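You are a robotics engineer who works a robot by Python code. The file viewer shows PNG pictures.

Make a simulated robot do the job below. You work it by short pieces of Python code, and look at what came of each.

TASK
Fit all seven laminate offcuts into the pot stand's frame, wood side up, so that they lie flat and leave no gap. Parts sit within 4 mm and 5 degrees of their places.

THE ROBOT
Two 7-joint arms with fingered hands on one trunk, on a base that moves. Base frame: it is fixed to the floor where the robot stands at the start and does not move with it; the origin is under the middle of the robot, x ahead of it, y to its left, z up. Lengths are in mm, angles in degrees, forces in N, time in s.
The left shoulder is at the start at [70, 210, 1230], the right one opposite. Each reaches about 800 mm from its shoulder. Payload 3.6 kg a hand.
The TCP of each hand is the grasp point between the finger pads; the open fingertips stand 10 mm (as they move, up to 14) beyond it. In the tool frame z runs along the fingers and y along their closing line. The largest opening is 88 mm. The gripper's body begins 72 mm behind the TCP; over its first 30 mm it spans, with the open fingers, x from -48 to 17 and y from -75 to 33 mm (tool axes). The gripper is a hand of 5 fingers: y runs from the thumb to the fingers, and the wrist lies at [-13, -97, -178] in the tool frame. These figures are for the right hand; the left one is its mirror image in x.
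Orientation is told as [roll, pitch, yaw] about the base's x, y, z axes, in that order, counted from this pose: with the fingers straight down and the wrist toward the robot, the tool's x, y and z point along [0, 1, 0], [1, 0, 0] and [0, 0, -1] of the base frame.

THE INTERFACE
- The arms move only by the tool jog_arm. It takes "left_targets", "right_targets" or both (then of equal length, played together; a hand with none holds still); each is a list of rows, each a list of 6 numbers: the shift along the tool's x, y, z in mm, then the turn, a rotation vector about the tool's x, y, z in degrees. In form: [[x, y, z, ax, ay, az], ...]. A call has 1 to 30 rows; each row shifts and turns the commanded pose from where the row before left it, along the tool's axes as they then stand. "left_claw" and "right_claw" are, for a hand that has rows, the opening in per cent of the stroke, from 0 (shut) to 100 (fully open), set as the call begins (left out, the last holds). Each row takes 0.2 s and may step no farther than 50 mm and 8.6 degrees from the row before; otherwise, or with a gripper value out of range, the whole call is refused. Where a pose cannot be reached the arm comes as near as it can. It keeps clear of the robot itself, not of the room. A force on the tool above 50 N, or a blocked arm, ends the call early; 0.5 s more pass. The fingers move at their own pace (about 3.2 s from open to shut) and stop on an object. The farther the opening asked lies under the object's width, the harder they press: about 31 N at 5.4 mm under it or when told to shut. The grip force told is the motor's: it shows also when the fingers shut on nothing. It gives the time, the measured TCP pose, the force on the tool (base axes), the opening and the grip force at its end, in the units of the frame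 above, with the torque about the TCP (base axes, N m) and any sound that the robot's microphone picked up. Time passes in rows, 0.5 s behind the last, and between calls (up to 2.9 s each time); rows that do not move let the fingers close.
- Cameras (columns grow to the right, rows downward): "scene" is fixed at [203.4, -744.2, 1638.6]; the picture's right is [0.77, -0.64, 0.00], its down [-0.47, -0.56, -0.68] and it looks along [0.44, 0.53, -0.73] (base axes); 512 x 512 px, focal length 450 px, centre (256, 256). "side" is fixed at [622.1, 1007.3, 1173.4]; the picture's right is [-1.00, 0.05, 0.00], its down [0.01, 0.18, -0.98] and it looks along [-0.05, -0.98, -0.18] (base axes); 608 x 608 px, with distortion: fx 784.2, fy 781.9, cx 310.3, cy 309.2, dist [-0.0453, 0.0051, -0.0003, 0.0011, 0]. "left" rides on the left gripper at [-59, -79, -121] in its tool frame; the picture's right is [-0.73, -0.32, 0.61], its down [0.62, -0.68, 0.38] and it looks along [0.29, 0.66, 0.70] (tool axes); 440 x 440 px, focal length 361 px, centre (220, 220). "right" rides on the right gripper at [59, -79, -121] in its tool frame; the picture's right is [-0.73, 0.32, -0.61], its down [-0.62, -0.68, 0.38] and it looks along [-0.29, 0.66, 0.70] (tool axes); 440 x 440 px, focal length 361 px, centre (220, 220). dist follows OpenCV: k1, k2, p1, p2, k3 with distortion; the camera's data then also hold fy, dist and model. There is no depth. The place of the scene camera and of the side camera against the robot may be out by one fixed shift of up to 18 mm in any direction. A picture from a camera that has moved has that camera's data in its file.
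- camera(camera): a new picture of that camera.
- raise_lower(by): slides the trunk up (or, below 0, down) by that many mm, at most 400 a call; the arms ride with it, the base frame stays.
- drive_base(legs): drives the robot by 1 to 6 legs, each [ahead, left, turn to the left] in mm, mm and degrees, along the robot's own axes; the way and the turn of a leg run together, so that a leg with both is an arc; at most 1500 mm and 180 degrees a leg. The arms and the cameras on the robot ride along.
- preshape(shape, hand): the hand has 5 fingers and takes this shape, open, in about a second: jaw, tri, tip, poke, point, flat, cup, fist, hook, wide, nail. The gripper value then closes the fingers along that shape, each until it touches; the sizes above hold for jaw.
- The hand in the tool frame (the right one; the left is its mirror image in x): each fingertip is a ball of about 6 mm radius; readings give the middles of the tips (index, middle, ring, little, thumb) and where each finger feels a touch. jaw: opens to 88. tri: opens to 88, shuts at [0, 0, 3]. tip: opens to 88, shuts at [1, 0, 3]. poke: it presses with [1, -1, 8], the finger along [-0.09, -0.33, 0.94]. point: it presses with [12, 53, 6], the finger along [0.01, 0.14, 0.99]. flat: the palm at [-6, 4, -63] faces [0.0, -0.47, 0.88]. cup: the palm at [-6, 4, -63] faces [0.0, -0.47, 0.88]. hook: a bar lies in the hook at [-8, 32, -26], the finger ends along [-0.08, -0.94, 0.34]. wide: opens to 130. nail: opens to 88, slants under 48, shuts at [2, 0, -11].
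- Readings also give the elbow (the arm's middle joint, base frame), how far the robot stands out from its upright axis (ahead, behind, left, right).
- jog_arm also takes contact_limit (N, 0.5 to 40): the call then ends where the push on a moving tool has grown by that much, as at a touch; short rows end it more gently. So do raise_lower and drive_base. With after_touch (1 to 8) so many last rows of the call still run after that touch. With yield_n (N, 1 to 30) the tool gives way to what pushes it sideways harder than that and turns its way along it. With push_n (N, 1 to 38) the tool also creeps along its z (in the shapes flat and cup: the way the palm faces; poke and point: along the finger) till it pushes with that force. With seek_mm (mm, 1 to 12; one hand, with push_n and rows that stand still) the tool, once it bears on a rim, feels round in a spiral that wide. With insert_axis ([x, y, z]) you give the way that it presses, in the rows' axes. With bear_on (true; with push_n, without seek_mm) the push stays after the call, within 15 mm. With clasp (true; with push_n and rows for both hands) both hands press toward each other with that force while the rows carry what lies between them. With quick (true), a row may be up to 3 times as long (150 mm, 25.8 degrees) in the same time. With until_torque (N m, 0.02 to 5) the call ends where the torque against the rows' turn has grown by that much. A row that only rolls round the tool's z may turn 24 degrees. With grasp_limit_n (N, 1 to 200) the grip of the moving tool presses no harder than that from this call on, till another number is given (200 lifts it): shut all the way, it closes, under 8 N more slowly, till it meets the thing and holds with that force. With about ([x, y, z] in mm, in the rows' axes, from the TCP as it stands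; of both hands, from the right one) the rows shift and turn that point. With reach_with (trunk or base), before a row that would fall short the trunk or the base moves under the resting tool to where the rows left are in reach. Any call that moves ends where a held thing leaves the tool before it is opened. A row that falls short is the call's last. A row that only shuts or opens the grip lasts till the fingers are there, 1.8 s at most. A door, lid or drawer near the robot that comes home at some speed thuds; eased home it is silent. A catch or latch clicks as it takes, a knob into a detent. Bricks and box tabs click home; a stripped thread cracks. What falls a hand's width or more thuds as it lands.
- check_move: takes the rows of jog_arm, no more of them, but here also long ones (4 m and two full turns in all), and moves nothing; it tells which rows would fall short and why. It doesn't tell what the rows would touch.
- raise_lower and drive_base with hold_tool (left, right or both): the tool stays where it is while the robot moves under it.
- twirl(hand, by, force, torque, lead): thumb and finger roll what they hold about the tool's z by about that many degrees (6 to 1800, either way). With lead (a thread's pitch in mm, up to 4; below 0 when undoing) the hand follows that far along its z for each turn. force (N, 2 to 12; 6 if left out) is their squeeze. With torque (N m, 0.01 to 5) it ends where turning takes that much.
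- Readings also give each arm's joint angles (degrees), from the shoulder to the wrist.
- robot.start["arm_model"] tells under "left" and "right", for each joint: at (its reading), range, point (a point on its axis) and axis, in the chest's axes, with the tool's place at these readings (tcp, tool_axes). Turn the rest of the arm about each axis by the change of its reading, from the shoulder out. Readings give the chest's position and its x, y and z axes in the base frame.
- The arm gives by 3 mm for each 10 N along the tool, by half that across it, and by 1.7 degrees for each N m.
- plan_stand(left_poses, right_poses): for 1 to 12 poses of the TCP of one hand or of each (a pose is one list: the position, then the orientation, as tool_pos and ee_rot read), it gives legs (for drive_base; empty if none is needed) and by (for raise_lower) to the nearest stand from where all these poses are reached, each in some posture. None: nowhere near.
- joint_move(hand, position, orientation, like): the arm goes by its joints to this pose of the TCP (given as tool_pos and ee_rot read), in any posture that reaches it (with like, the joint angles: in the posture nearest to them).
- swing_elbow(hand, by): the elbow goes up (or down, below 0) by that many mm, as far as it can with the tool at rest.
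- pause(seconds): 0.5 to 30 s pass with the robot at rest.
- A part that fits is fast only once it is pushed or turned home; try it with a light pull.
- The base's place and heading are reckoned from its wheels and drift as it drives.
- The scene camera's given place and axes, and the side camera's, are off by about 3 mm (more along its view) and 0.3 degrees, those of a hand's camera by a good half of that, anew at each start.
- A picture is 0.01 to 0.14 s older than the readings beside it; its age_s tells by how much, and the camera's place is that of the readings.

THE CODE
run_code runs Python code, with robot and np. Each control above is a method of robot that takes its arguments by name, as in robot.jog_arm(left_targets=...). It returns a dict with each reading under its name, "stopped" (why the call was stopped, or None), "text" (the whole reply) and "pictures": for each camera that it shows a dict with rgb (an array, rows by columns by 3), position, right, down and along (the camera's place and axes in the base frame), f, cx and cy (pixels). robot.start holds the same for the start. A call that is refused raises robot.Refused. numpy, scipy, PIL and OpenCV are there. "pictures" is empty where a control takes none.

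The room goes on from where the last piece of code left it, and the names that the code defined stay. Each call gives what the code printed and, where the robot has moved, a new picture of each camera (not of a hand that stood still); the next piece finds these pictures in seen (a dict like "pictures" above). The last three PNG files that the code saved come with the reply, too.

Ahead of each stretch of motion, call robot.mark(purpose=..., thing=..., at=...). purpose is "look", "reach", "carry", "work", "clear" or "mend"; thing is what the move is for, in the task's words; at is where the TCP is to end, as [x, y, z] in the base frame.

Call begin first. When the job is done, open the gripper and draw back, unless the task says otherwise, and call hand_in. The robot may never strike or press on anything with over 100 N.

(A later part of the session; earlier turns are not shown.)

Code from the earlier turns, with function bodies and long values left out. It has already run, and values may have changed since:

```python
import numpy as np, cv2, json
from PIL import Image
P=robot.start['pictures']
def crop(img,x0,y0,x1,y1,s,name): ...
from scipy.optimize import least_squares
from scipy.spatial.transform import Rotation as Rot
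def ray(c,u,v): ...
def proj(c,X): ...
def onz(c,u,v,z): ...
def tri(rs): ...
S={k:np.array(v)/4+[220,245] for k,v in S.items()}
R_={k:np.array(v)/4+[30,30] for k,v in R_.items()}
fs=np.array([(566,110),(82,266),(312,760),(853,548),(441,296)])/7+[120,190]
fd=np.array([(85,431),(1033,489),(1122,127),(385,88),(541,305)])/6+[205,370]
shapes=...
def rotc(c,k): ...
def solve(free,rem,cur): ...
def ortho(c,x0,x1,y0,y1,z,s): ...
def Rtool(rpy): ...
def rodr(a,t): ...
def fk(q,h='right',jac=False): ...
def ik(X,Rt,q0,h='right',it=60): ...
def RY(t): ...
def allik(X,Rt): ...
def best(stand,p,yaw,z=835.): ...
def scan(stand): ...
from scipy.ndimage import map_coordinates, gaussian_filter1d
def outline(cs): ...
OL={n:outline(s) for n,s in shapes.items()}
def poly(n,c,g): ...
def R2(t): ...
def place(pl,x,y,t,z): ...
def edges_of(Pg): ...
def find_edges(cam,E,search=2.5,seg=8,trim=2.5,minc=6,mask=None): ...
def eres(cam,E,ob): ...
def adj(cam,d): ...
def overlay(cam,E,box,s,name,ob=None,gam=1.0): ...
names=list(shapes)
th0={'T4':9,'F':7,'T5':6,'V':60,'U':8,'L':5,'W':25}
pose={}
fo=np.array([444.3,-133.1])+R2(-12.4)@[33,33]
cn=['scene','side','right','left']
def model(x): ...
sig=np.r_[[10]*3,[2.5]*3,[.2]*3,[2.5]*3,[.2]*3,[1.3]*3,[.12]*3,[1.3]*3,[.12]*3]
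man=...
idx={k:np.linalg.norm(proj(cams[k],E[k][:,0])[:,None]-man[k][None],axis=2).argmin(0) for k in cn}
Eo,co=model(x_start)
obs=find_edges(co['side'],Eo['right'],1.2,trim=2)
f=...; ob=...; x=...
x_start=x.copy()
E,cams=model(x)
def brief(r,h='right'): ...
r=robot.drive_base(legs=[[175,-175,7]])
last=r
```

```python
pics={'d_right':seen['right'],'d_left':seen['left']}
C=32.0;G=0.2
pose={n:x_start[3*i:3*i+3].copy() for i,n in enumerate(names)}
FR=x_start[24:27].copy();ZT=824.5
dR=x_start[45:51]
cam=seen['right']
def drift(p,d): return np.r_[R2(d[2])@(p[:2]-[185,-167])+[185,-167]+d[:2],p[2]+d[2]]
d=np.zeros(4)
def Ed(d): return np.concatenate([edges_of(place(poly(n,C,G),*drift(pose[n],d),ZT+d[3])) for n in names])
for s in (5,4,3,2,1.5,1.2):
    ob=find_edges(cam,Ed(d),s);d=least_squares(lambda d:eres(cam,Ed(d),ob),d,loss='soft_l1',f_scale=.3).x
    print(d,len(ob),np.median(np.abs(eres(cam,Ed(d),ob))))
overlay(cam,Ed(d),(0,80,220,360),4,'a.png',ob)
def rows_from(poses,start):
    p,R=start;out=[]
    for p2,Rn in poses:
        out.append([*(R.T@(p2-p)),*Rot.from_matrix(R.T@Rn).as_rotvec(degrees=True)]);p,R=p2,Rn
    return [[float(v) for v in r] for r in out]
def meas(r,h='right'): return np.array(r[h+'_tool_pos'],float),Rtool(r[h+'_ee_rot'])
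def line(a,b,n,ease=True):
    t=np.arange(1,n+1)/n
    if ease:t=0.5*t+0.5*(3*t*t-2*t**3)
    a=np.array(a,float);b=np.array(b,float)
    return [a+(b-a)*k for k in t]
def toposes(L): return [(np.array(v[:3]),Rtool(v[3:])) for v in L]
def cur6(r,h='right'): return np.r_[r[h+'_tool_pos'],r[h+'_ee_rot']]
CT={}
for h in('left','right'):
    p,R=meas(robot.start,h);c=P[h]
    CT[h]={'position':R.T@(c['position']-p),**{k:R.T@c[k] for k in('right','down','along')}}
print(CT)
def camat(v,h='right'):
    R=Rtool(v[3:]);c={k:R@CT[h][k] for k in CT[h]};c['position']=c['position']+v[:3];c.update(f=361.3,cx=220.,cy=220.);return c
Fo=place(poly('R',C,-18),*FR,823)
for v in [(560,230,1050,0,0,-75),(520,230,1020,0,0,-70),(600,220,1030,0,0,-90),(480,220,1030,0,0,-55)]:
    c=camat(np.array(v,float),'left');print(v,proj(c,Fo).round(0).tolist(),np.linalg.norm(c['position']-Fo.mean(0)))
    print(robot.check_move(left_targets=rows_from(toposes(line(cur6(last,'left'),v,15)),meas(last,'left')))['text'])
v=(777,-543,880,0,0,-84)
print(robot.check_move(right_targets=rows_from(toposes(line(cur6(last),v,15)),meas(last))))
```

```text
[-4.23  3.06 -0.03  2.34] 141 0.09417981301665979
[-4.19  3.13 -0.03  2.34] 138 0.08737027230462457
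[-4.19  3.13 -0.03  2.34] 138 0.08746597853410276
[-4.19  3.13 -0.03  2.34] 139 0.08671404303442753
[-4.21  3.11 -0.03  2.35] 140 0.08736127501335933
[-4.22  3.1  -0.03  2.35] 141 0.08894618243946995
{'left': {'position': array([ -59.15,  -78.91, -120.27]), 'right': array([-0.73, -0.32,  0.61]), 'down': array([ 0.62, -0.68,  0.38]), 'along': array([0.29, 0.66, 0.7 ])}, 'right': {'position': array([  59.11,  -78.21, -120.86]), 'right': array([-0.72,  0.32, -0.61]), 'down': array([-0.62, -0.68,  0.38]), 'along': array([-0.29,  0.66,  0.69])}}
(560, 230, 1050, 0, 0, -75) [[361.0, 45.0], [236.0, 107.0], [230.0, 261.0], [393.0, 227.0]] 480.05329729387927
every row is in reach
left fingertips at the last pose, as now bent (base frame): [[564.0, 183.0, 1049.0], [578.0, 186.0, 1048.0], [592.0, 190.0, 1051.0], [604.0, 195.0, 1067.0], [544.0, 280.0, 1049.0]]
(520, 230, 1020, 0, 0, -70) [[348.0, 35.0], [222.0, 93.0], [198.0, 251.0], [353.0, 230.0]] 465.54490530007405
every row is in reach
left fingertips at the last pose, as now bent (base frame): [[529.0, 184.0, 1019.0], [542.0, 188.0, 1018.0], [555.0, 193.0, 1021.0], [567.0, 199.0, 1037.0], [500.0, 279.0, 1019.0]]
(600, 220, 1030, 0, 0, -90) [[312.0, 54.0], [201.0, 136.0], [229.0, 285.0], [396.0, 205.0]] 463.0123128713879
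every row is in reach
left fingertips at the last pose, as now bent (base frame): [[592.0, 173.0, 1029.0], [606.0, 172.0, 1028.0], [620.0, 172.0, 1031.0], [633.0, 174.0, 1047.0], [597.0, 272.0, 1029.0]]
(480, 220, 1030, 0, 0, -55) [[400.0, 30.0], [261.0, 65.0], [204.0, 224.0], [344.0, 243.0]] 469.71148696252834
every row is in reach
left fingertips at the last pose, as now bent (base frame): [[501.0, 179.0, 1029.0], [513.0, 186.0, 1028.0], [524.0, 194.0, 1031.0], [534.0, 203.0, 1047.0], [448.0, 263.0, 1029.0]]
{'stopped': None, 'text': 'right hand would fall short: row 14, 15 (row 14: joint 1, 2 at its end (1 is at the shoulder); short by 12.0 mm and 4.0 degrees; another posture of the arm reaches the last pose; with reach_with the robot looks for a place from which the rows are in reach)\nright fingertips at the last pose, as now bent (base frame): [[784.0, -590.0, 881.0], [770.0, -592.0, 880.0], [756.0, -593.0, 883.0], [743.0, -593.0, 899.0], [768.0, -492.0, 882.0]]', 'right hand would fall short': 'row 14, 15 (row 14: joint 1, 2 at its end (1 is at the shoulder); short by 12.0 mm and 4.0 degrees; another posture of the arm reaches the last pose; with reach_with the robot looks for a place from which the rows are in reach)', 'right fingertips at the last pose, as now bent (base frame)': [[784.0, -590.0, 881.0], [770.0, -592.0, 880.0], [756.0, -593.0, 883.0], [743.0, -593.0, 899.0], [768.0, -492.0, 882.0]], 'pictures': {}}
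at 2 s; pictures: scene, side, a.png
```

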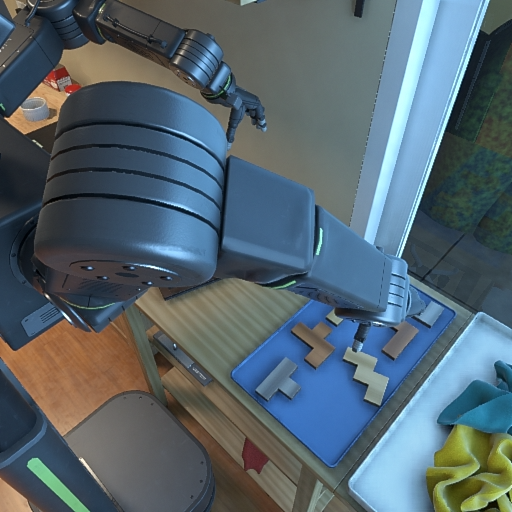

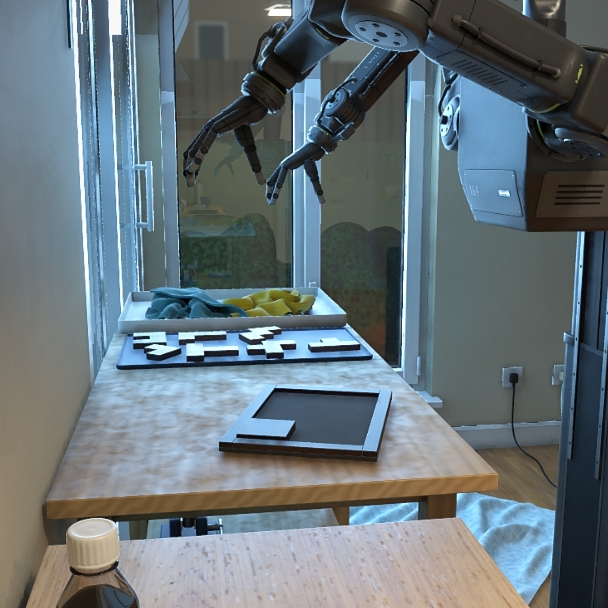

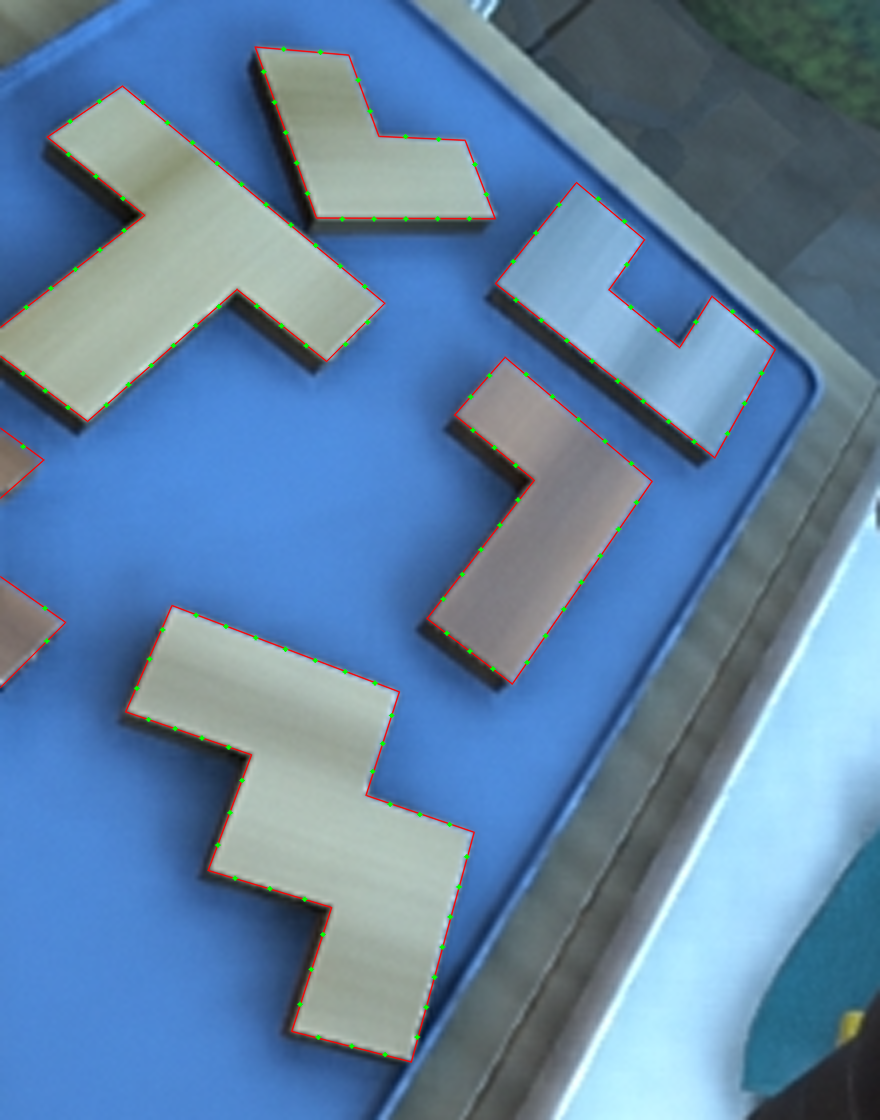

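```python
dd=d.copy()
pose={n:drift(pose[n],dd) for n in names};FR=drift(FR,dd);ZT=826.5
vl=np.array([565,230,1035,0,0,-71.])
print(proj(camat(vl,'left'),place(poly('R',C,-18),*FR,825)))
robot.mark(purpose='clear',thing="pot stand's frame",at=vl[:3].tolist())
r=robot.jog_arm(left_targets=rows_from(toposes(line(cur6(last,'left'),vl,12)),meas(last,'left')));brief(r,'left')
g=pose['L'][:2]+R2(pose['L'][2])@[-28,0]
v=[float(g[0]),float(g[1]),935.]
robot.mark(purpose='reach',thing='L-shaped laminate offcut',at=v)
r=robot.preshape(shape='tri',hand='right');brief(r)
r=robot.joint_move(hand='right',position=v,orientation=[0,0,float(pose['L'][2]-90)],like=[95,42,-135,72,72,-68,134]);brief(r);last=r
```

```text
[[386.69  21.7 ]
 [249.48  85.84]
 [233.55 246.69]
 [409.54 219.03]]
t 5.9 stopped None
   left_tool_pos [562.0, 232.2, 1036.3]
   left_ee_rot [0.3, -0.2, -70.9]
   left_ft_force [-0.4, 0.0, 0.7]
   left_moment [-0.02, 0.0, 0.01]
   left_opening 88.1
   left_gripper_force 0.1
   left_shape jaw
   left_fingertips [[-4.8, 49.0, 2.1], [9.4, 50.0, 2.7], [22.8, 50.1, -0.5], [35.6, 47.6, -15.5], [0.2, -50.0, 0.8]]
   left_joint angles [101.1, 83.9, -104.7, 103.9, 123.6, -68.0, -66.0]
   left_elbow [250.6, 360.2, 1230.8]
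   left joints allow a turn about the tool's z of [40.0, -110.0]
   robot x, y, heading [184.9, -167.3, 7.1]
   chest position [184.3, -163.4, 1229.3]
t 6.8 stopped None
   right_tool_pos [580.8, -569.3, 1091.6]
   right_ee_rot [-0.1, 0.1, 7.1]
   right_ft_force [-0.6, 0.3, 0.2]
   right_moment [-0.02, 0.02, -0.04]
   right_opening 86.2
   right_gripper_force 0.1
   right_shape tri
   right_fingertips [[6.1, 49.3, 2.0], [-6.8, 50.3, 3.7], [-20.5, -5.8, -44.5], [-29.9, -7.6, -47.5], [-0.5, -49.6, 0.5]]
   right_joint angles [9.7, 146.8, -48.7, 128.6, 7.9, 9.5, 115.8]
   right_elbow [276.0, -553.2, 1472.2]
   robot x, y, heading [184.9, -167.4, 7.1]
   chest position [184.3, -163.4, 1229.3]
t 10.4 stopped None
   right_tool_pos [776.5, -540.0, 935.1]
   right_ee_rot [0.0, 0.1, -84.1]
   right_ft_force [0.4, 0.1, 0.2]
   right_moment [-0.02, 0.0, 0.03]
   right_opening 86.2
   right_gripper_force 0.1
   right_shape tri
   right_fingertips [[6.1, 49.3, 2.0], [-6.8, 50.3, 3.7], [-20.8, -6.2, -45.8], [-30.9, -7.1, -51.1], [-0.5, -49.6, 0.5]]
   right_joint angles [103.9, 48.0, -135.8, 80.5, 73.3, -77.3, 128.4]
   right_elbow [520.0, -547.9, 1266.3]
   robot x, y, heading [184.9, -167.4, 7.1]
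   chest position [185.0, -162.6, 1229.2]
at 10 s; pictures: scene, right, left, side
```

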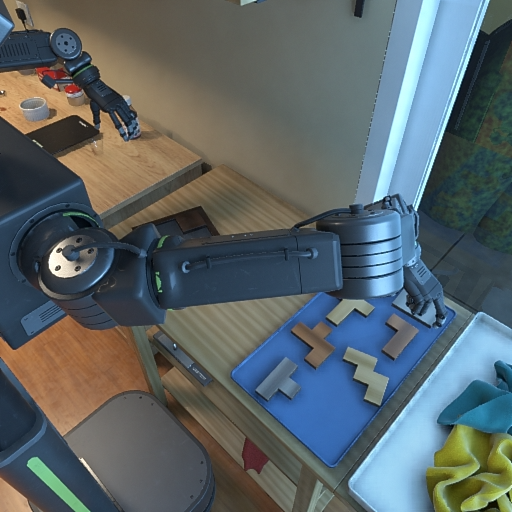

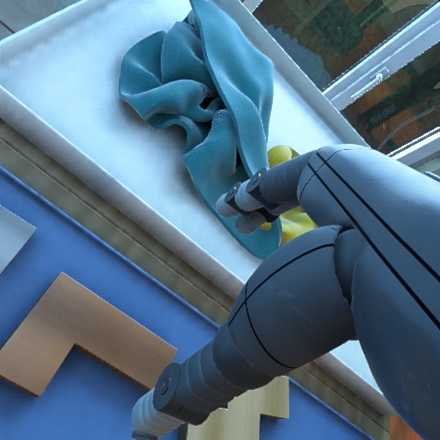

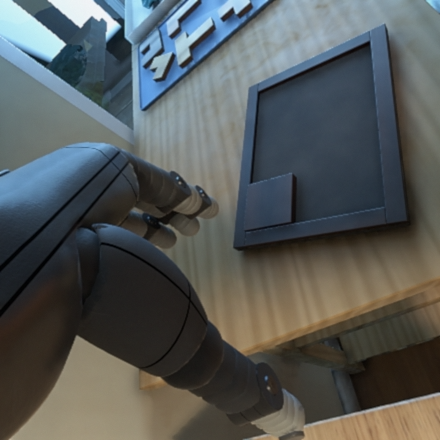

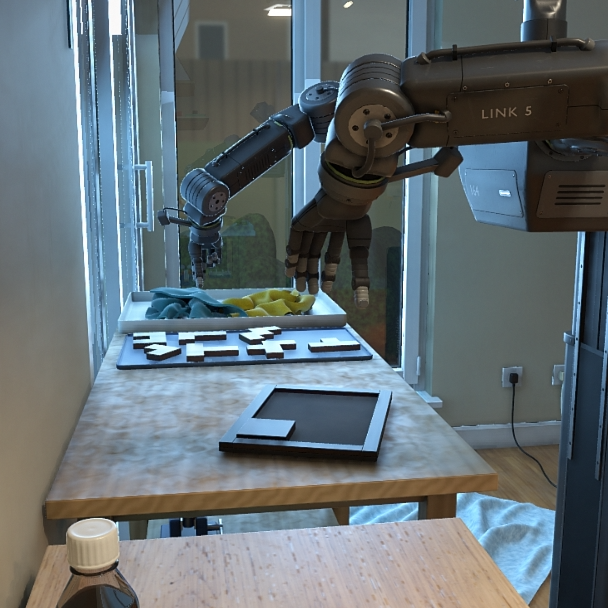

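```python
r=robot.camera(camera='right');print(r['text']);print(r.keys())
c1=r['pictures']['right'];print({k:v for k,v in c1.items() if k!='rgb'});print({k:v for k,v in seen['right'].items() if k!='rgb'})
cl=robot.camera(camera='left')['pictures']['left'];print({k:v for k,v in cl.items() if k!='rgb'})
pics['L_hi']=c1;pics['left0']=cl
def EL(p): return edges_of(place(poly('L',C,p[4]),*p[:4]))
p=np.r_[pose['L'],ZT,G]
for s in (8,5,3,2,1.5):
    ob=find_edges(c1,EL(p),s);p=least_squares(lambda p:eres(c1,EL(p),ob),p,loss='soft_l1',f_scale=.3).x
    print(p,len(ob),np.median(np.abs(eres(c1,EL(p),ob))))
print(pose['L'])
overlay(c1,EL(p),(0,250,200,420),5,'a.png',ob)
crop(cl['rgb'],220,10,425,265,4,'b.png')
```

```text
taken
dict_keys(['stopped', 'text', 'taken', 'pictures'])
{'position': array([ 826.8, -454.3, 1056.1]), 'right': array([-0.69, -0.4 ,  0.61]), 'down': array([-0.69,  0.61, -0.38]), 'along': array([-0.22, -0.68, -0.7 ]), 'f': 361.3, 'cx': 220.0, 'cy': 220.0, 'age_s': 0.019}
{'position': array([ 826.8, -454.3, 1056.1]), 'right': array([-0.69, -0.4 ,  0.61]), 'down': array([-0.69,  0.61, -0.38]), 'along': array([-0.22, -0.68, -0.7 ]), 'f': 361.3, 'cx': 220.0, 'cy': 220.0, 'age_s': 0.019}
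{'position': array([ 481.2,  284.6, 1156.1]), 'right': array([-0.79,  0.07, -0.61]), 'down': array([ 0.37,  0.85, -0.38]), 'along': array([ 0.49, -0.52, -0.69]), 'f': 361.3, 'cx': 220.0, 'cy': 220.0, 'age_s': 0.024}
[ 805.61 -535.81    6.28  826.4     0.32] 57 0.0829563374999509
[ 805.59 -535.85    6.25  826.29    0.31] 56 0.08088671194375596
[ 805.59 -535.86    6.25  826.28    0.31] 54 0.07993581455670196
[ 805.57 -535.93    6.27  826.01    0.29] 54 0.08204114581119093
[ 805.57 -535.93    6.27  826.01    0.29] 54 0.08481470976806871
[ 803.99 -536.98    6.14]
at 10 s; pictures: a.png, b.png
```

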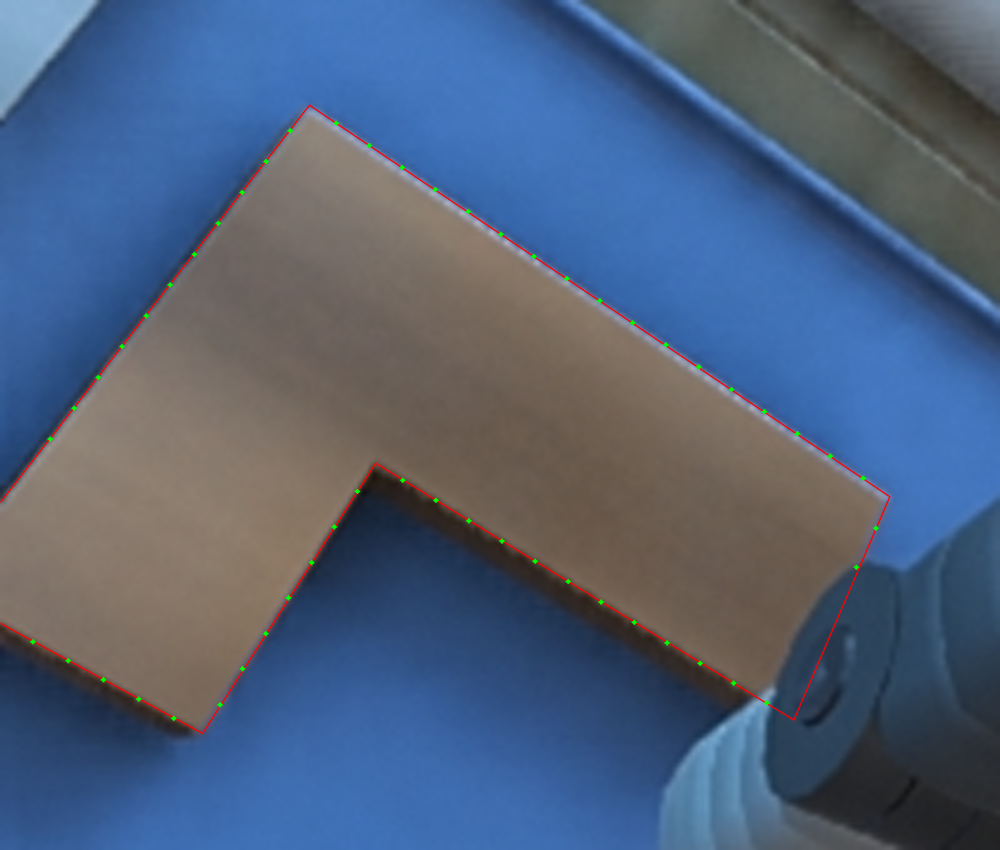

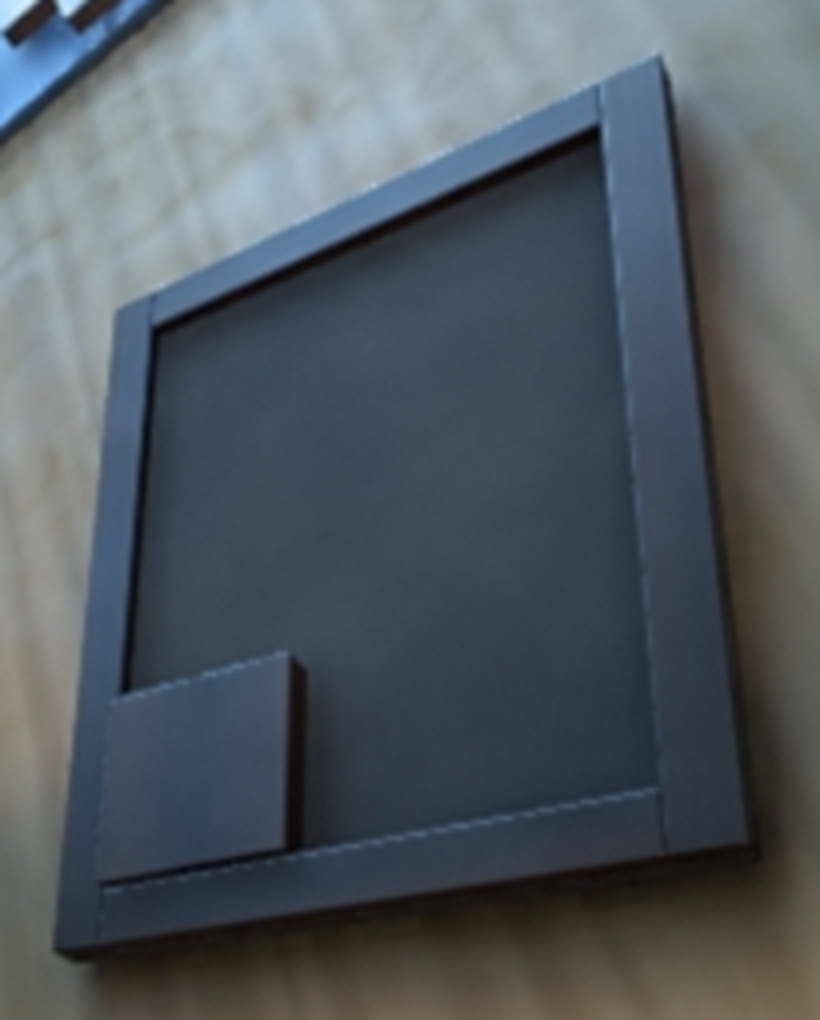

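```python
def facing(cam,Pg,inner=False):
    E=edges_of(Pg);d=E[:,1]-E[:,0];n=np.c_[d[:,1],-d[:,0]]/np.linalg.norm(d,axis=1)[:,None]*(-1 if inner else 1)
    v=np.array(cam['position'])-E.mean(1);v/=np.linalg.norm(v,axis=1)[:,None]
    return (n*v[:,:2]).sum(1)
def EF(p,parts='oib'):
    # p: x,y,t,zrim,outer,inner,dzblock,gblock
    E=[]
    if 'o' in parts:E.append(edges_of(place(poly('R',C,-p[4]),*p[:4])))
    if 'i' in parts:E.append(edges_of(place(poly('R',C,-p[5]),*p[:4])))
    if 'b' in parts:E.append(edges_of(place(poly('B',C,p[7]),*p[:3],p[3]+p[6])))
    return np.concatenate(E)
man=np.array([(661,55),(116,311),(54,949),(752,843),(600,124),(152,331),(98,886),(658,788),(289,651),(110,697),(98,880),(283,847)])/4+[220,10]
p=np.r_[FR,825,18,1.5,5,.3]
print(proj(cl,EF(p)[:,0])-man)
p=least_squares(lambda p:(proj(cl,EF(p)[:,0])-man).ravel(),p).x;print(p)
for s in (1.5,1.2,1.2):
    ob=find_edges(cl,EF(p),s,minc=3);p=least_squares(lambda p:eres(cl,EF(p),ob),p,loss='soft_l1',f_scale=.3).x
    print(p,len(ob),np.median(np.abs(eres(cl,EF(p),ob))))
overlay(cl,EF(p),(220,10,425,265),4,'a.png',ob,.6);pFl=p.copy()
cs=model(x_start)[1]['side']
p=np.r_[x_start[24:29],1.5,5,.3]
for s in (1.5,1.2,1.2):
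    ob=find_edges(cs,EF(p),s,minc=5);p=least_squares(lambda p:np.r_[eres(cs,EF(p),ob),(p[3]-823.5)],p,loss='soft_l1',f_scale=.3).x
    print(p,len(ob),np.median(np.abs(eres(cs,EF(p),ob))))
for uv in [(85,431),(167,436),(944,484),(1033,489)]: print(R2(-p[2])@(onz(cs,uv[0]/6+205,uv[1]/6+370,p[3])[:2]-p[:2]))
# thickness
for cam,k in((cs,'side'),(model(x_start)[1]['right'],'right')):
    def Eb(t):
        out=[]
        for i,n in enumerate(names):
            Pg=place(poly(n,x_start[21],0.3),*x_start[3*i:3*i+3],x_start[23]-t[0]);out.append(edges_of(Pg)[facing(cam,place(poly(n,32,0),*x_start[3*i:3*i+3],820))>.45])
        return np.concatenate(out)
    t=[10.]
    for s in(2,1.5): ob=find_edges(cam,Eb(t),s);t=least_squares(lambda t:eres(cam,Eb(t),ob),t,loss='soft_l1',f_scale=.3).x
    print(k,'thick',t,len(ob))
pL=np.array([805.58,-535.9,6.26,826.2])
Eb=lambda t:edges_of(place(poly('L',C,.3),*pL[:3],pL[3]-t[0]))[facing(c1,place(poly('L',C,.3),*pL))>.2]
t=[10.]
for s in(2,1.5): ob=find_edges(c1,Eb(t),s,minc=3);t=least_squares(lambda t:eres(c1,Eb(t),ob),t,loss='soft_l1',f_scale=.3).x
print(t)
print(P['side']['rgb'][440:462,300].astype(int).T)
print(P['side']['rgb'][384:400,330].astype(int).T)
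print(P['side']['rgb'][430:442,265].astype(int).T)
print(P['side']['rgb'][350:366,196].astype(int).T)
```

```text
[[ 1.69 -2.56]
 [ 0.98 -1.86]
 [ 1.   -0.31]
 [ 1.88 -1.6 ]
 [ 3.48 -3.5 ]
 [ 0.51 -2.75]
 [ 2.17  0.97]
 [ 4.46 -0.62]
 [ 2.32 -1.54]
 [ 2.06 -0.48]
 [ 1.2  -0.6 ]
 [ 2.48 -1.38]]
[ 493.29 -104.18  -12.72  822.8    18.45    0.42    5.84    0.38]
[ 492.9  -103.26  -12.68  824.19   17.87    0.27    5.98   -0.01] 167 0.11700464378403286
[ 492.89 -103.21  -12.68  824.23   17.85    0.26    6.      0.01] 168 0.11655589273345246
[ 492.89 -103.21  -12.68  824.23   17.85    0.26    6.      0.01] 168 0.11666611917916025
[ 494.22 -104.88  -12.62  823.53   17.93    0.64    4.94    0.3 ] 106 0.10164725177986167
[ 494.23 -104.83  -12.6   823.54   17.89    0.57    4.97    0.33] 103 0.09338855013578495
[ 494.23 -104.83  -12.6   823.54   17.88    0.57    4.97    0.33] 103 0.09422387631898888
[160.8 226.3]
[143.33 226.11]
[-17.18 225.43]
[-34.98 225.16]
side thick [11.68] 33
right thick [10.74] 35
[11.13]
[[ 61  73 146 136 136 150 143  36  34  42  42  36  50  38  35  34  39  73  74  81  86  97]
 [ 79 102 186 182 181 189 167  38  22  25  26  24  43  34  30  29  30  60  57  62  65  75]
 [ 96 128 222 224 224 229 196  49  18  15  15  15  37  28  25  22  20  45  40  44  46  55]]
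[[153 175 189 171 160 172 129  11   0   4   6  48  47  48  49  51]
 [188 214 234 221 213 220 163  28   3   5  11  60  62  64  66  69]
 [212 240 255 252 247 252 187  43  14  15  22  74  79  82  85  89]]
[[138 138 137 138 153  86  11  11  11  36  81  81]
 [189 188 186 186 192 110  18   8  10  44  99 104]
 [233 232 230 228 229 135  29  12  15  57 121 130]]
[[196 189 190 201 216 143  21  19  26  24  18  21  40  29  24  17]
 [240 233 234 243 253 168  30  18  21  21  19  27  51  41  35  29]
 [255 250 250 255 255 179  39  24  25  23  24  40  68  58  47  38]]
at 10 s; pictures: a.png
```

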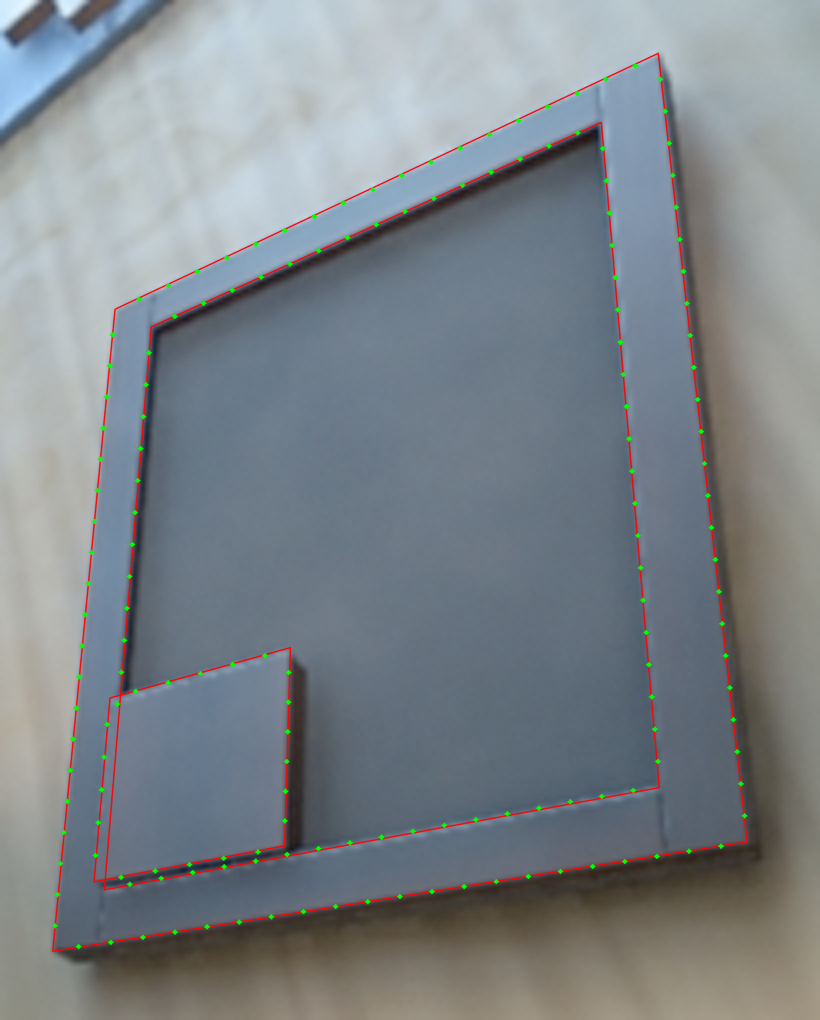

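```python
cmd=np.array([v[0],v[1],935,0,0,pose['L'][2]-90.])
log=[]
def st(r):
    m=cur6(r);ft=np.array(r['right_fingertips'])
    print(f"t {r['t']} stop {r['stopped']}\n  meas {m} meas-cmd {m-cmd}\n  F {r['right_ft_force']} M {r['right_moment']} open {r['right_opening']} gf {r['right_gripper_force']} tips {ft[[0,1,4]].tolist()}\n  q {r['right_joint angles']} chest {r['chest position']}")
    known={'stopped','text','t','pictures','trunk travel left (down, up)','robot x, y, heading','stands out','chest position','chest axes'}
    for k in r:
        if k not in known and k not in robot.start and not k.startswith('left'): print('  +',k,r[k])
def go(way,claw=None,**kw):
    global cmd,last
    rows=rows_from(toposes(way),(cmd[:3],Rtool(cmd[3:])))
    if claw is not None: kw['right_claw']=float(claw)
    r=robot.jog_arm(right_targets=rows,**kw)
    cmd=np.array(way[-1],float);last=r;log.append((cmd.copy(),r));st(r)
    return r
def chk(way):
    print(robot.check_move(right_targets=rows_from(toposes(way),(cmd[:3],Rtool(cmd[3:]))))['text'].split('\n')[0])
pose['L']=pL[:3].copy();ZT=826.2;G=0.35
g=pose['L'][:2]+R2(pose['L'][2])@[-30,0]
tgt=np.r_[g,848,0,0,pose['L'][2]-90]
robot.mark(purpose='reach',thing='L-shaped laminate offcut',at=[*map(float,g),831])
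r=go(line(cmd,tgt,8),claw=50)
print(r['text'])
```

```text
t 12.5 stop None
  meas [ 776.9 -539.1  849.5    0.     0.   -83.6] meas-cmd [1.14 0.07 1.5  0.   0.   0.14]
  F [-0.2, 0.7, -0.4] M [-0.01, 0.05, -0.01] open 42.9 gf 0.1 tips [[7.7, 28.3, 4.1], [-7.1, 28.6, 2.7], [0.6, -28.6, 3.3]]
  q [90.4, 43.2, -133.8, 71.1, 70.9, -69.6, 131.2] chest [185.1, -162.4, 1229.2]
  + right joints allow a turn about the tool's z of [40.0, -80.0]
t: 12.5
left_tool_pos: [562.2, 232.4, 1036.5]
left_ee_rot: [0.3, -0.2, -70.9]
left_ft_force: [-0.3, -0.8, 0.0]
left_moment: [0.01, 0.01, 0.01]
left_opening: 88.1
left_gripper_force: 0.1
left_shape: jaw
left_fingertips: [[-4.8, 49.0, 2.1], [9.4, 50.0, 2.7], [22.8, 50.1, -0.5], [35.6, 47.6, -15.5], [0.2, -50.0, 0.8]]
left_joint angles: [101.2, 84.1, -104.7, 104.1, 123.5, -68.0, -66.0]
left_elbow: [248.9, 361.5, 1234.6]
right_tool_pos: [776.9, -539.1, 849.5]
right_ee_rot: [0.0, 0.0, -83.6]
right_ft_force: [-0.2, 0.7, -0.4]
right_moment: [-0.01, 0.05, -0.01]
right_opening: 42.9
right_gripper_force: 0.1
right_shape: tri
right_fingertips: [[7.7, 28.3, 4.1], [-7.1, 28.6, 2.7], [-20.8, -6.2, -45.8], [-31.1, -7.3, -52.5], [0.6, -28.6, 3.3]]
right_joint angles: [90.4, 43.2, -133.8, 71.1, 70.9, -69.6, 131.2]
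right_elbow: [538.2, -528.3, 1214.1]
right joints allow a turn about the tool's z of: [40.0, -80.0]
trunk travel left (down, up): [-766.0, 174.0]
robot x, y, heading: [184.9, -167.4, 7.1]
stands out: [623.0, 267.0, 574.0, 501.0]
chest position: [185.1, -162.4, 1229.2]
chest axes: [[0.9924, 0.1226, -0.0027], [-0.1226, 0.9925, -0.0003], [0.0026, 0.0007, 1.0]]
at 12 s; pictures: scene, right, side
```

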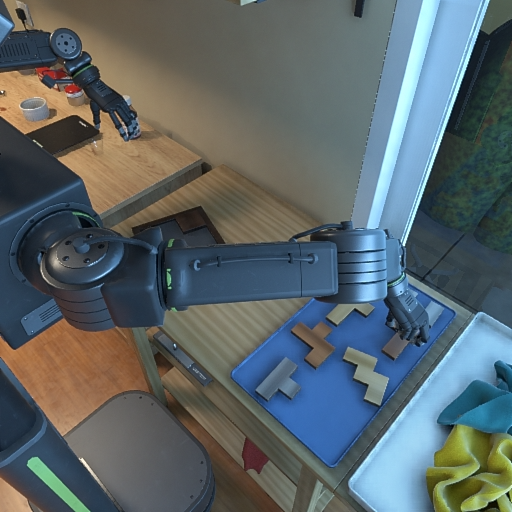

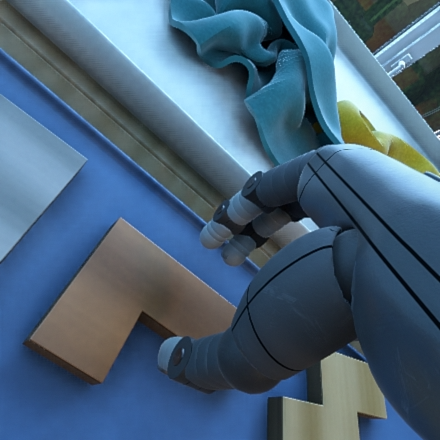

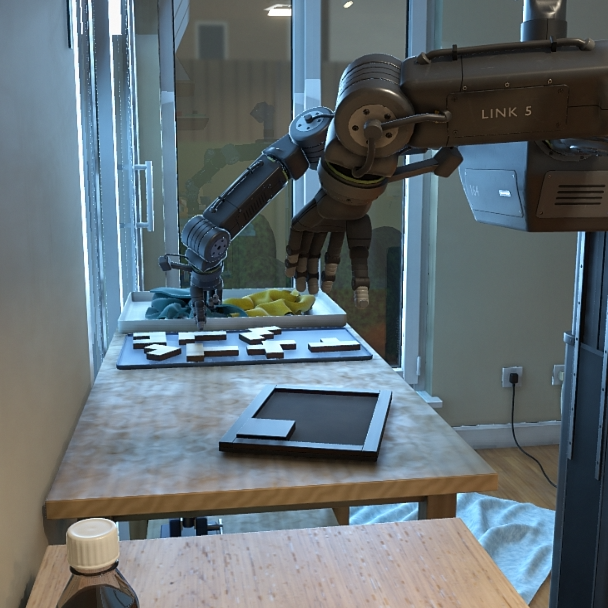

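```python
def snap(k='right'): return robot.camera(camera=k)['pictures'][k]
c2=snap();pics['L_lo']=c2
print(c2['position'],seen['right']['position'])
def camtool(c,r):
    p,R=meas(r);Rc=np.c_[c['right'],c['down'],c['along']]
    return R.T@(c['position']-p),Rot.from_matrix(R.T@Rc).as_rotvec(degrees=True)
print(camtool(seen['right'],last),camtool(P['right'],robot.start))
def fitp(cam,n,p,free=(0,1,2,3),srch=(6,4,2.5,1.5,1.5),mask=None,skip=(),show=True):
    p=np.array(p,float);free=list(free)
    def Ef(z):
        q=p.copy();q[free]=z;E=edges_of(place(poly(n,C,q[4]),*q[:4]));return E[[i for i in range(len(E)) if i not in skip]]
    z=p[free]
    for s in srch:
        ob=find_edges(cam,Ef(z),s,mask=mask);z=least_squares(lambda z:eres(cam,Ef(z),ob),z,loss='cauchy' if s<3 else 'soft_l1',f_scale=.3).x
    E=Ef(z);p[free]=z
    if show:print(n,p,len(ob),np.median(np.abs(eres(cam,E,ob))).round(2))
    return p,E,ob
p,E,ob=fitp(c2,'L',[*pose['L'],ZT,G],free=range(5))
p,E,ob=fitp(c2,'L',[*pose['L'],ZT,G])
fitp(c1,'L',[*pose['L'],ZT,G])
tp,R=meas(last);tips=tp+np.array(last['right_fingertips'])[[0,1,4]]@R.T
def circ(cam,X,rad=6):
    t=np.linspace(0,2*np.pi,17)[:-1];v=X-cam['position'];a=np.cross(v,[0,0,1]);a/=np.linalg.norm(a);b=np.cross(v,a);b/=np.linalg.norm(b)
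    return edges_of(X+rad*(np.outer(np.cos(t),a)+np.outer(np.sin(t),b)))
overlay(c2,np.concatenate([E]+[circ(c2,X) for X in tips]),(10,190,270,400),5,'a.png',None)
crop(c2['rgb'],15,300,175,395,8,'b.png')
cs2=dict(cs);cs2['rgb']=seen['side']['rgb']
off=np.r_[x_start[15:17],x_start[23]]-p[[0,1,3]]
overlay(cs2,np.concatenate([E+off]+[circ(cs2,X+off) for X in tips]),(165,300,240,350),14,'c.png',None)
```

```text
[ 825.6 -453.7  969.9] [ 825.6 -453.7  969.9]
(array([  57.92,  -79.44, -120.4 ]), array([-39.43,  45.55, 136.08])) (array([  59.11,  -78.21, -120.86]), array([-39.51,  45.67, 136.03]))
L [ 804.78 -536.95    6.25  826.18    0.45] 64 0.06
L [ 804.68 -537.22    6.26  825.62    0.35] 64 0.08
L [ 805.62 -535.74    6.22  826.66    0.35] 54 0.07
at 12 s; pictures: a.png, b.png, c.png
```

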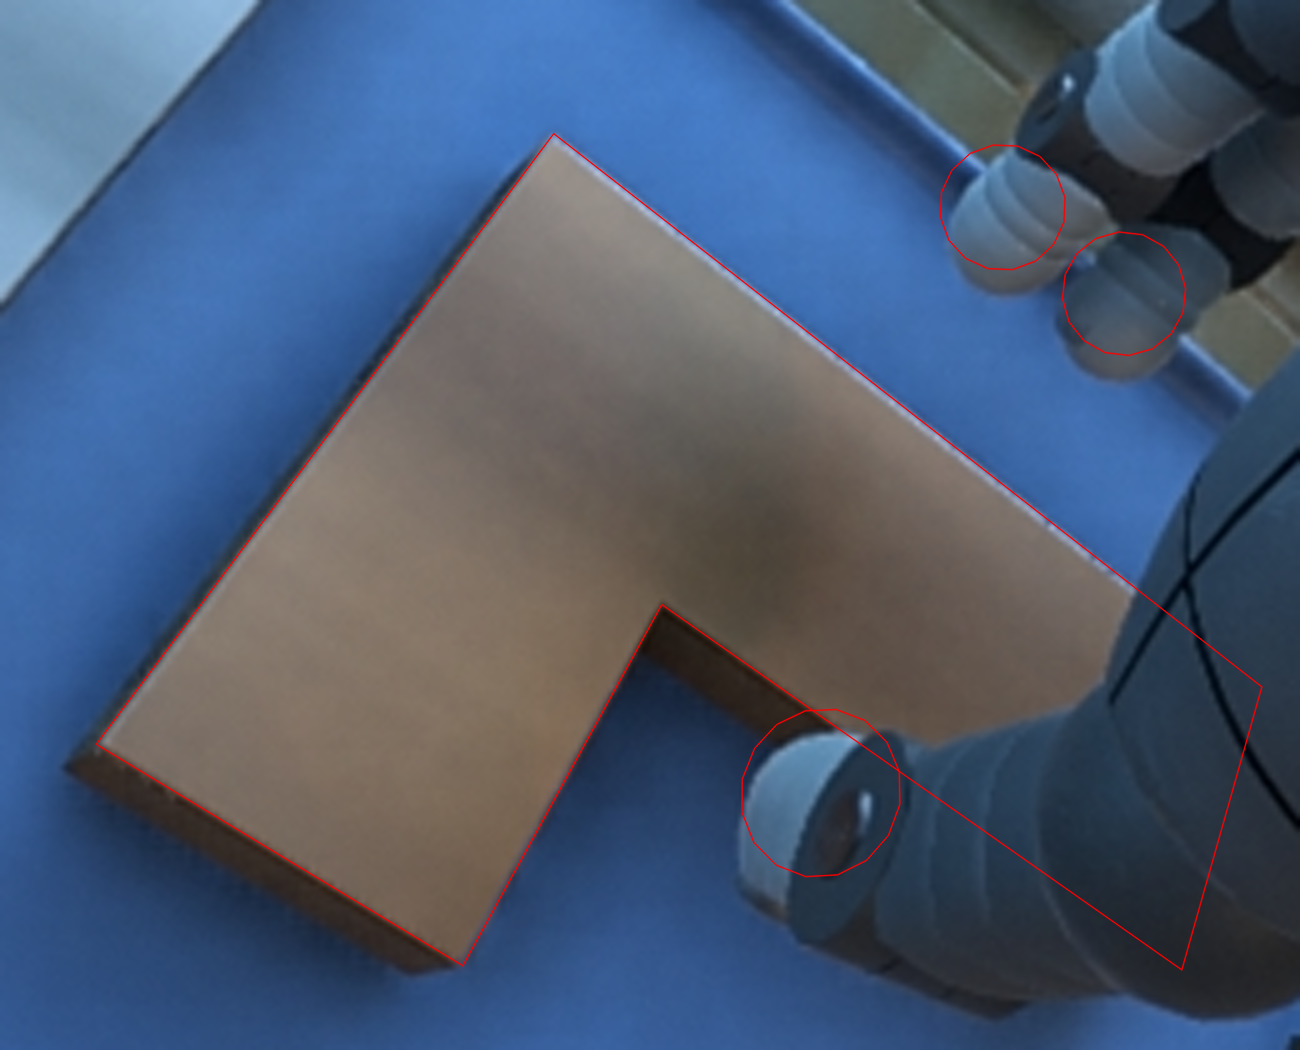

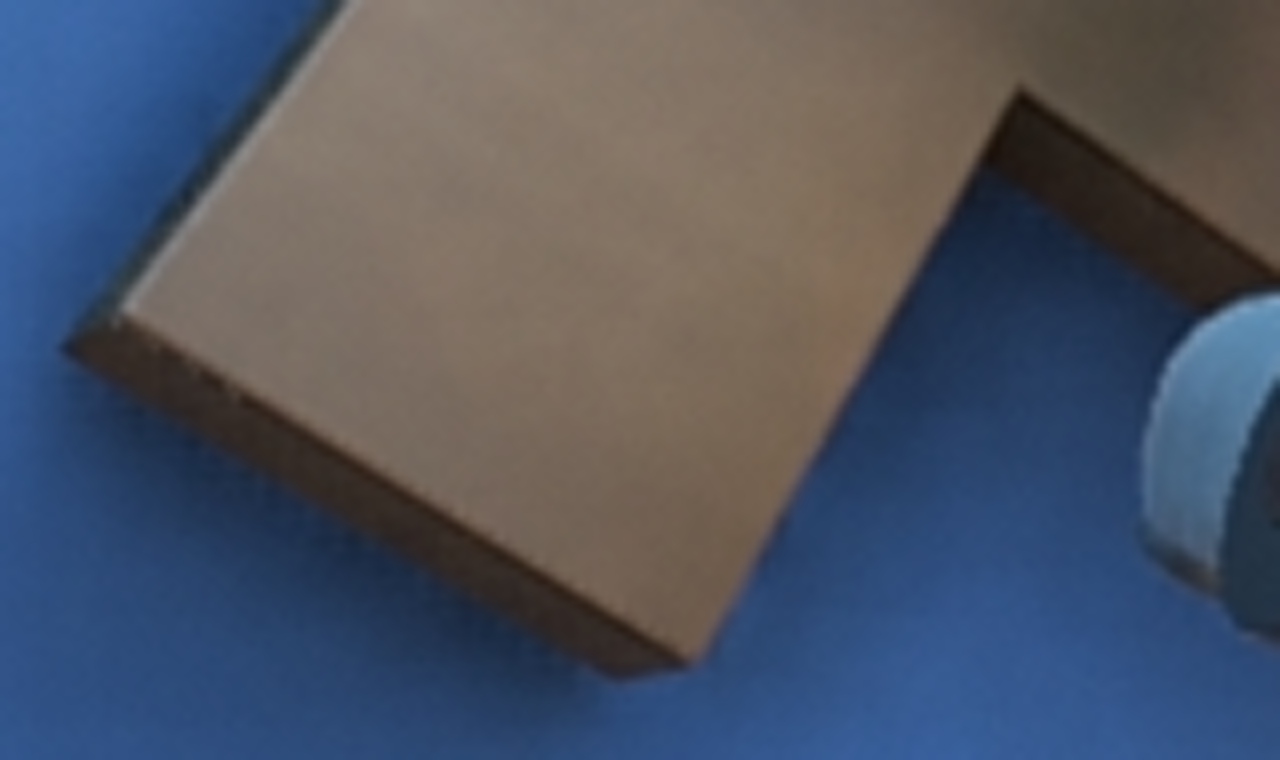

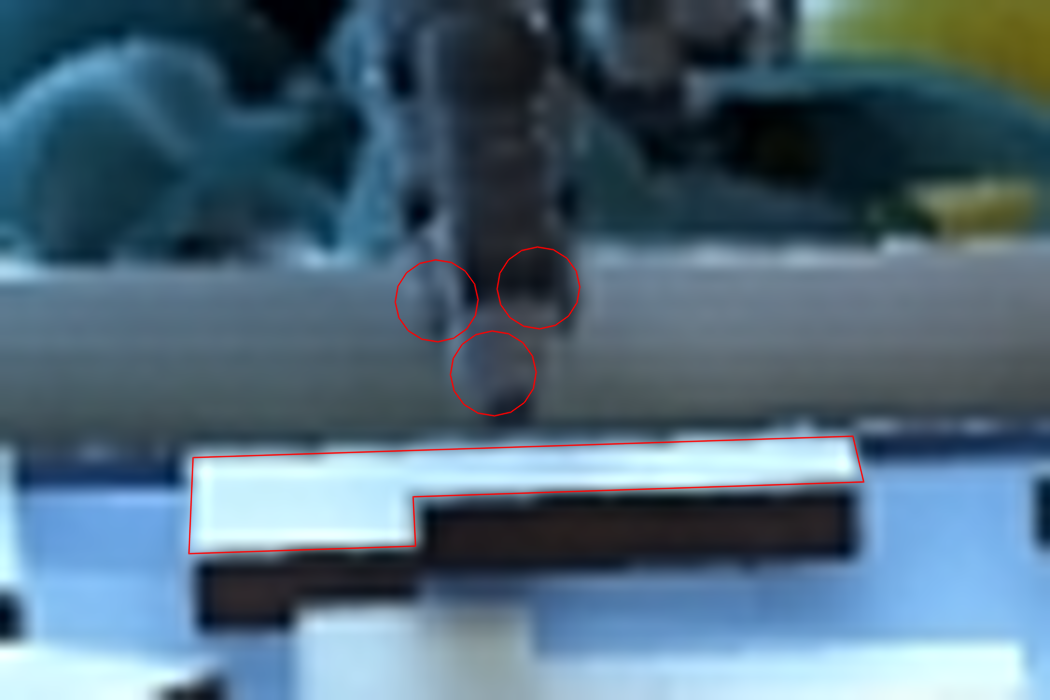

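```python
Rc=Rot.from_rotvec([-39.47,45.61,136.05],degrees=True).as_matrix()
CT['right']={'position':np.array([59.1,-78.3,-121.1]),'right':Rc[:,0],'down':Rc[:,1],'along':Rc[:,2]}
def hc(c=None,at=None):
    c=c or snap();k=camat(cmd if at is None else at);k['rgb']=c['rgb'];k['rep']=c;k['cmd']=np.array(cmd if at is None else at);return k
G=0.45
k2=hc(c2);p,E,ob=fitp(k2,'L',[*pose['L'],ZT,G])
Eb=lambda t:edges_of(place(poly('L',C,t[1]),*p[:3],p[3]-t[0]))[facing(k2,place(poly('L',C,.3),*p[:4]))>.05]
t=[11.,G]
for s in(2,1.5): ob=find_edges(k2,Eb(t),s,minc=3);t=least_squares(lambda t:eres(k2,Eb(t),ob),t,loss='soft_l1',f_scale=.3).x
print('thick,g',t)
g=p[:2]+R2(p[2])@[-30,0]
tgt=np.r_[g,p[3]+1.4,0,0,p[2]-90];print(tgt-cmd)
r=go(line(cmd,tgt,4),contact_limit=4)
if not r['stopped']:
    k3=hc();p3,E,ob=fitp(k3,'L',p)
    print('top in tool z',cmd[2]-p3[3], 'grasp pt in piece',R2(-p3[2])@(cmd[:2]-p3[:2]))
    overlay(k3,E,(40,150,300,400),4,'a.png',ob)
```

```text
L [ 805.09 -534.64    6.18  830.78    0.45] 51 0.03
thick,g [9.5  0.39]
[ -0.49   1.3  -15.82   0.     0.    -0.08]
t 13.9 stop None
  meas [ 776.7 -536.5  832.9    0.     0.   -83.6] meas-cmd [1.43 1.37 0.72 0.   0.   0.22]
  F [1.3, 0.4, 0.0] M [-0.03, 0.02, 0.01] open 43.1 gf 0.0 tips [[7.7, 28.3, 4.1], [-7.1, 28.6, 2.7], [0.6, -28.6, 3.3]]
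  q [87.6, 42.0, -133.2, 68.7, 70.6, -68.2, 131.6] chest [185.0, -162.4, 1229.2]
  + right joints allow a turn about the tool's z of [40.0, -90.0]
L [ 805.1  -533.91    6.14  831.59    0.45] 53 0.05
top in tool z 0.5940187134018515 grasp pt in piece [-30.09  -0.75]
at 14 s; pictures: scene, right, side, a.png
```

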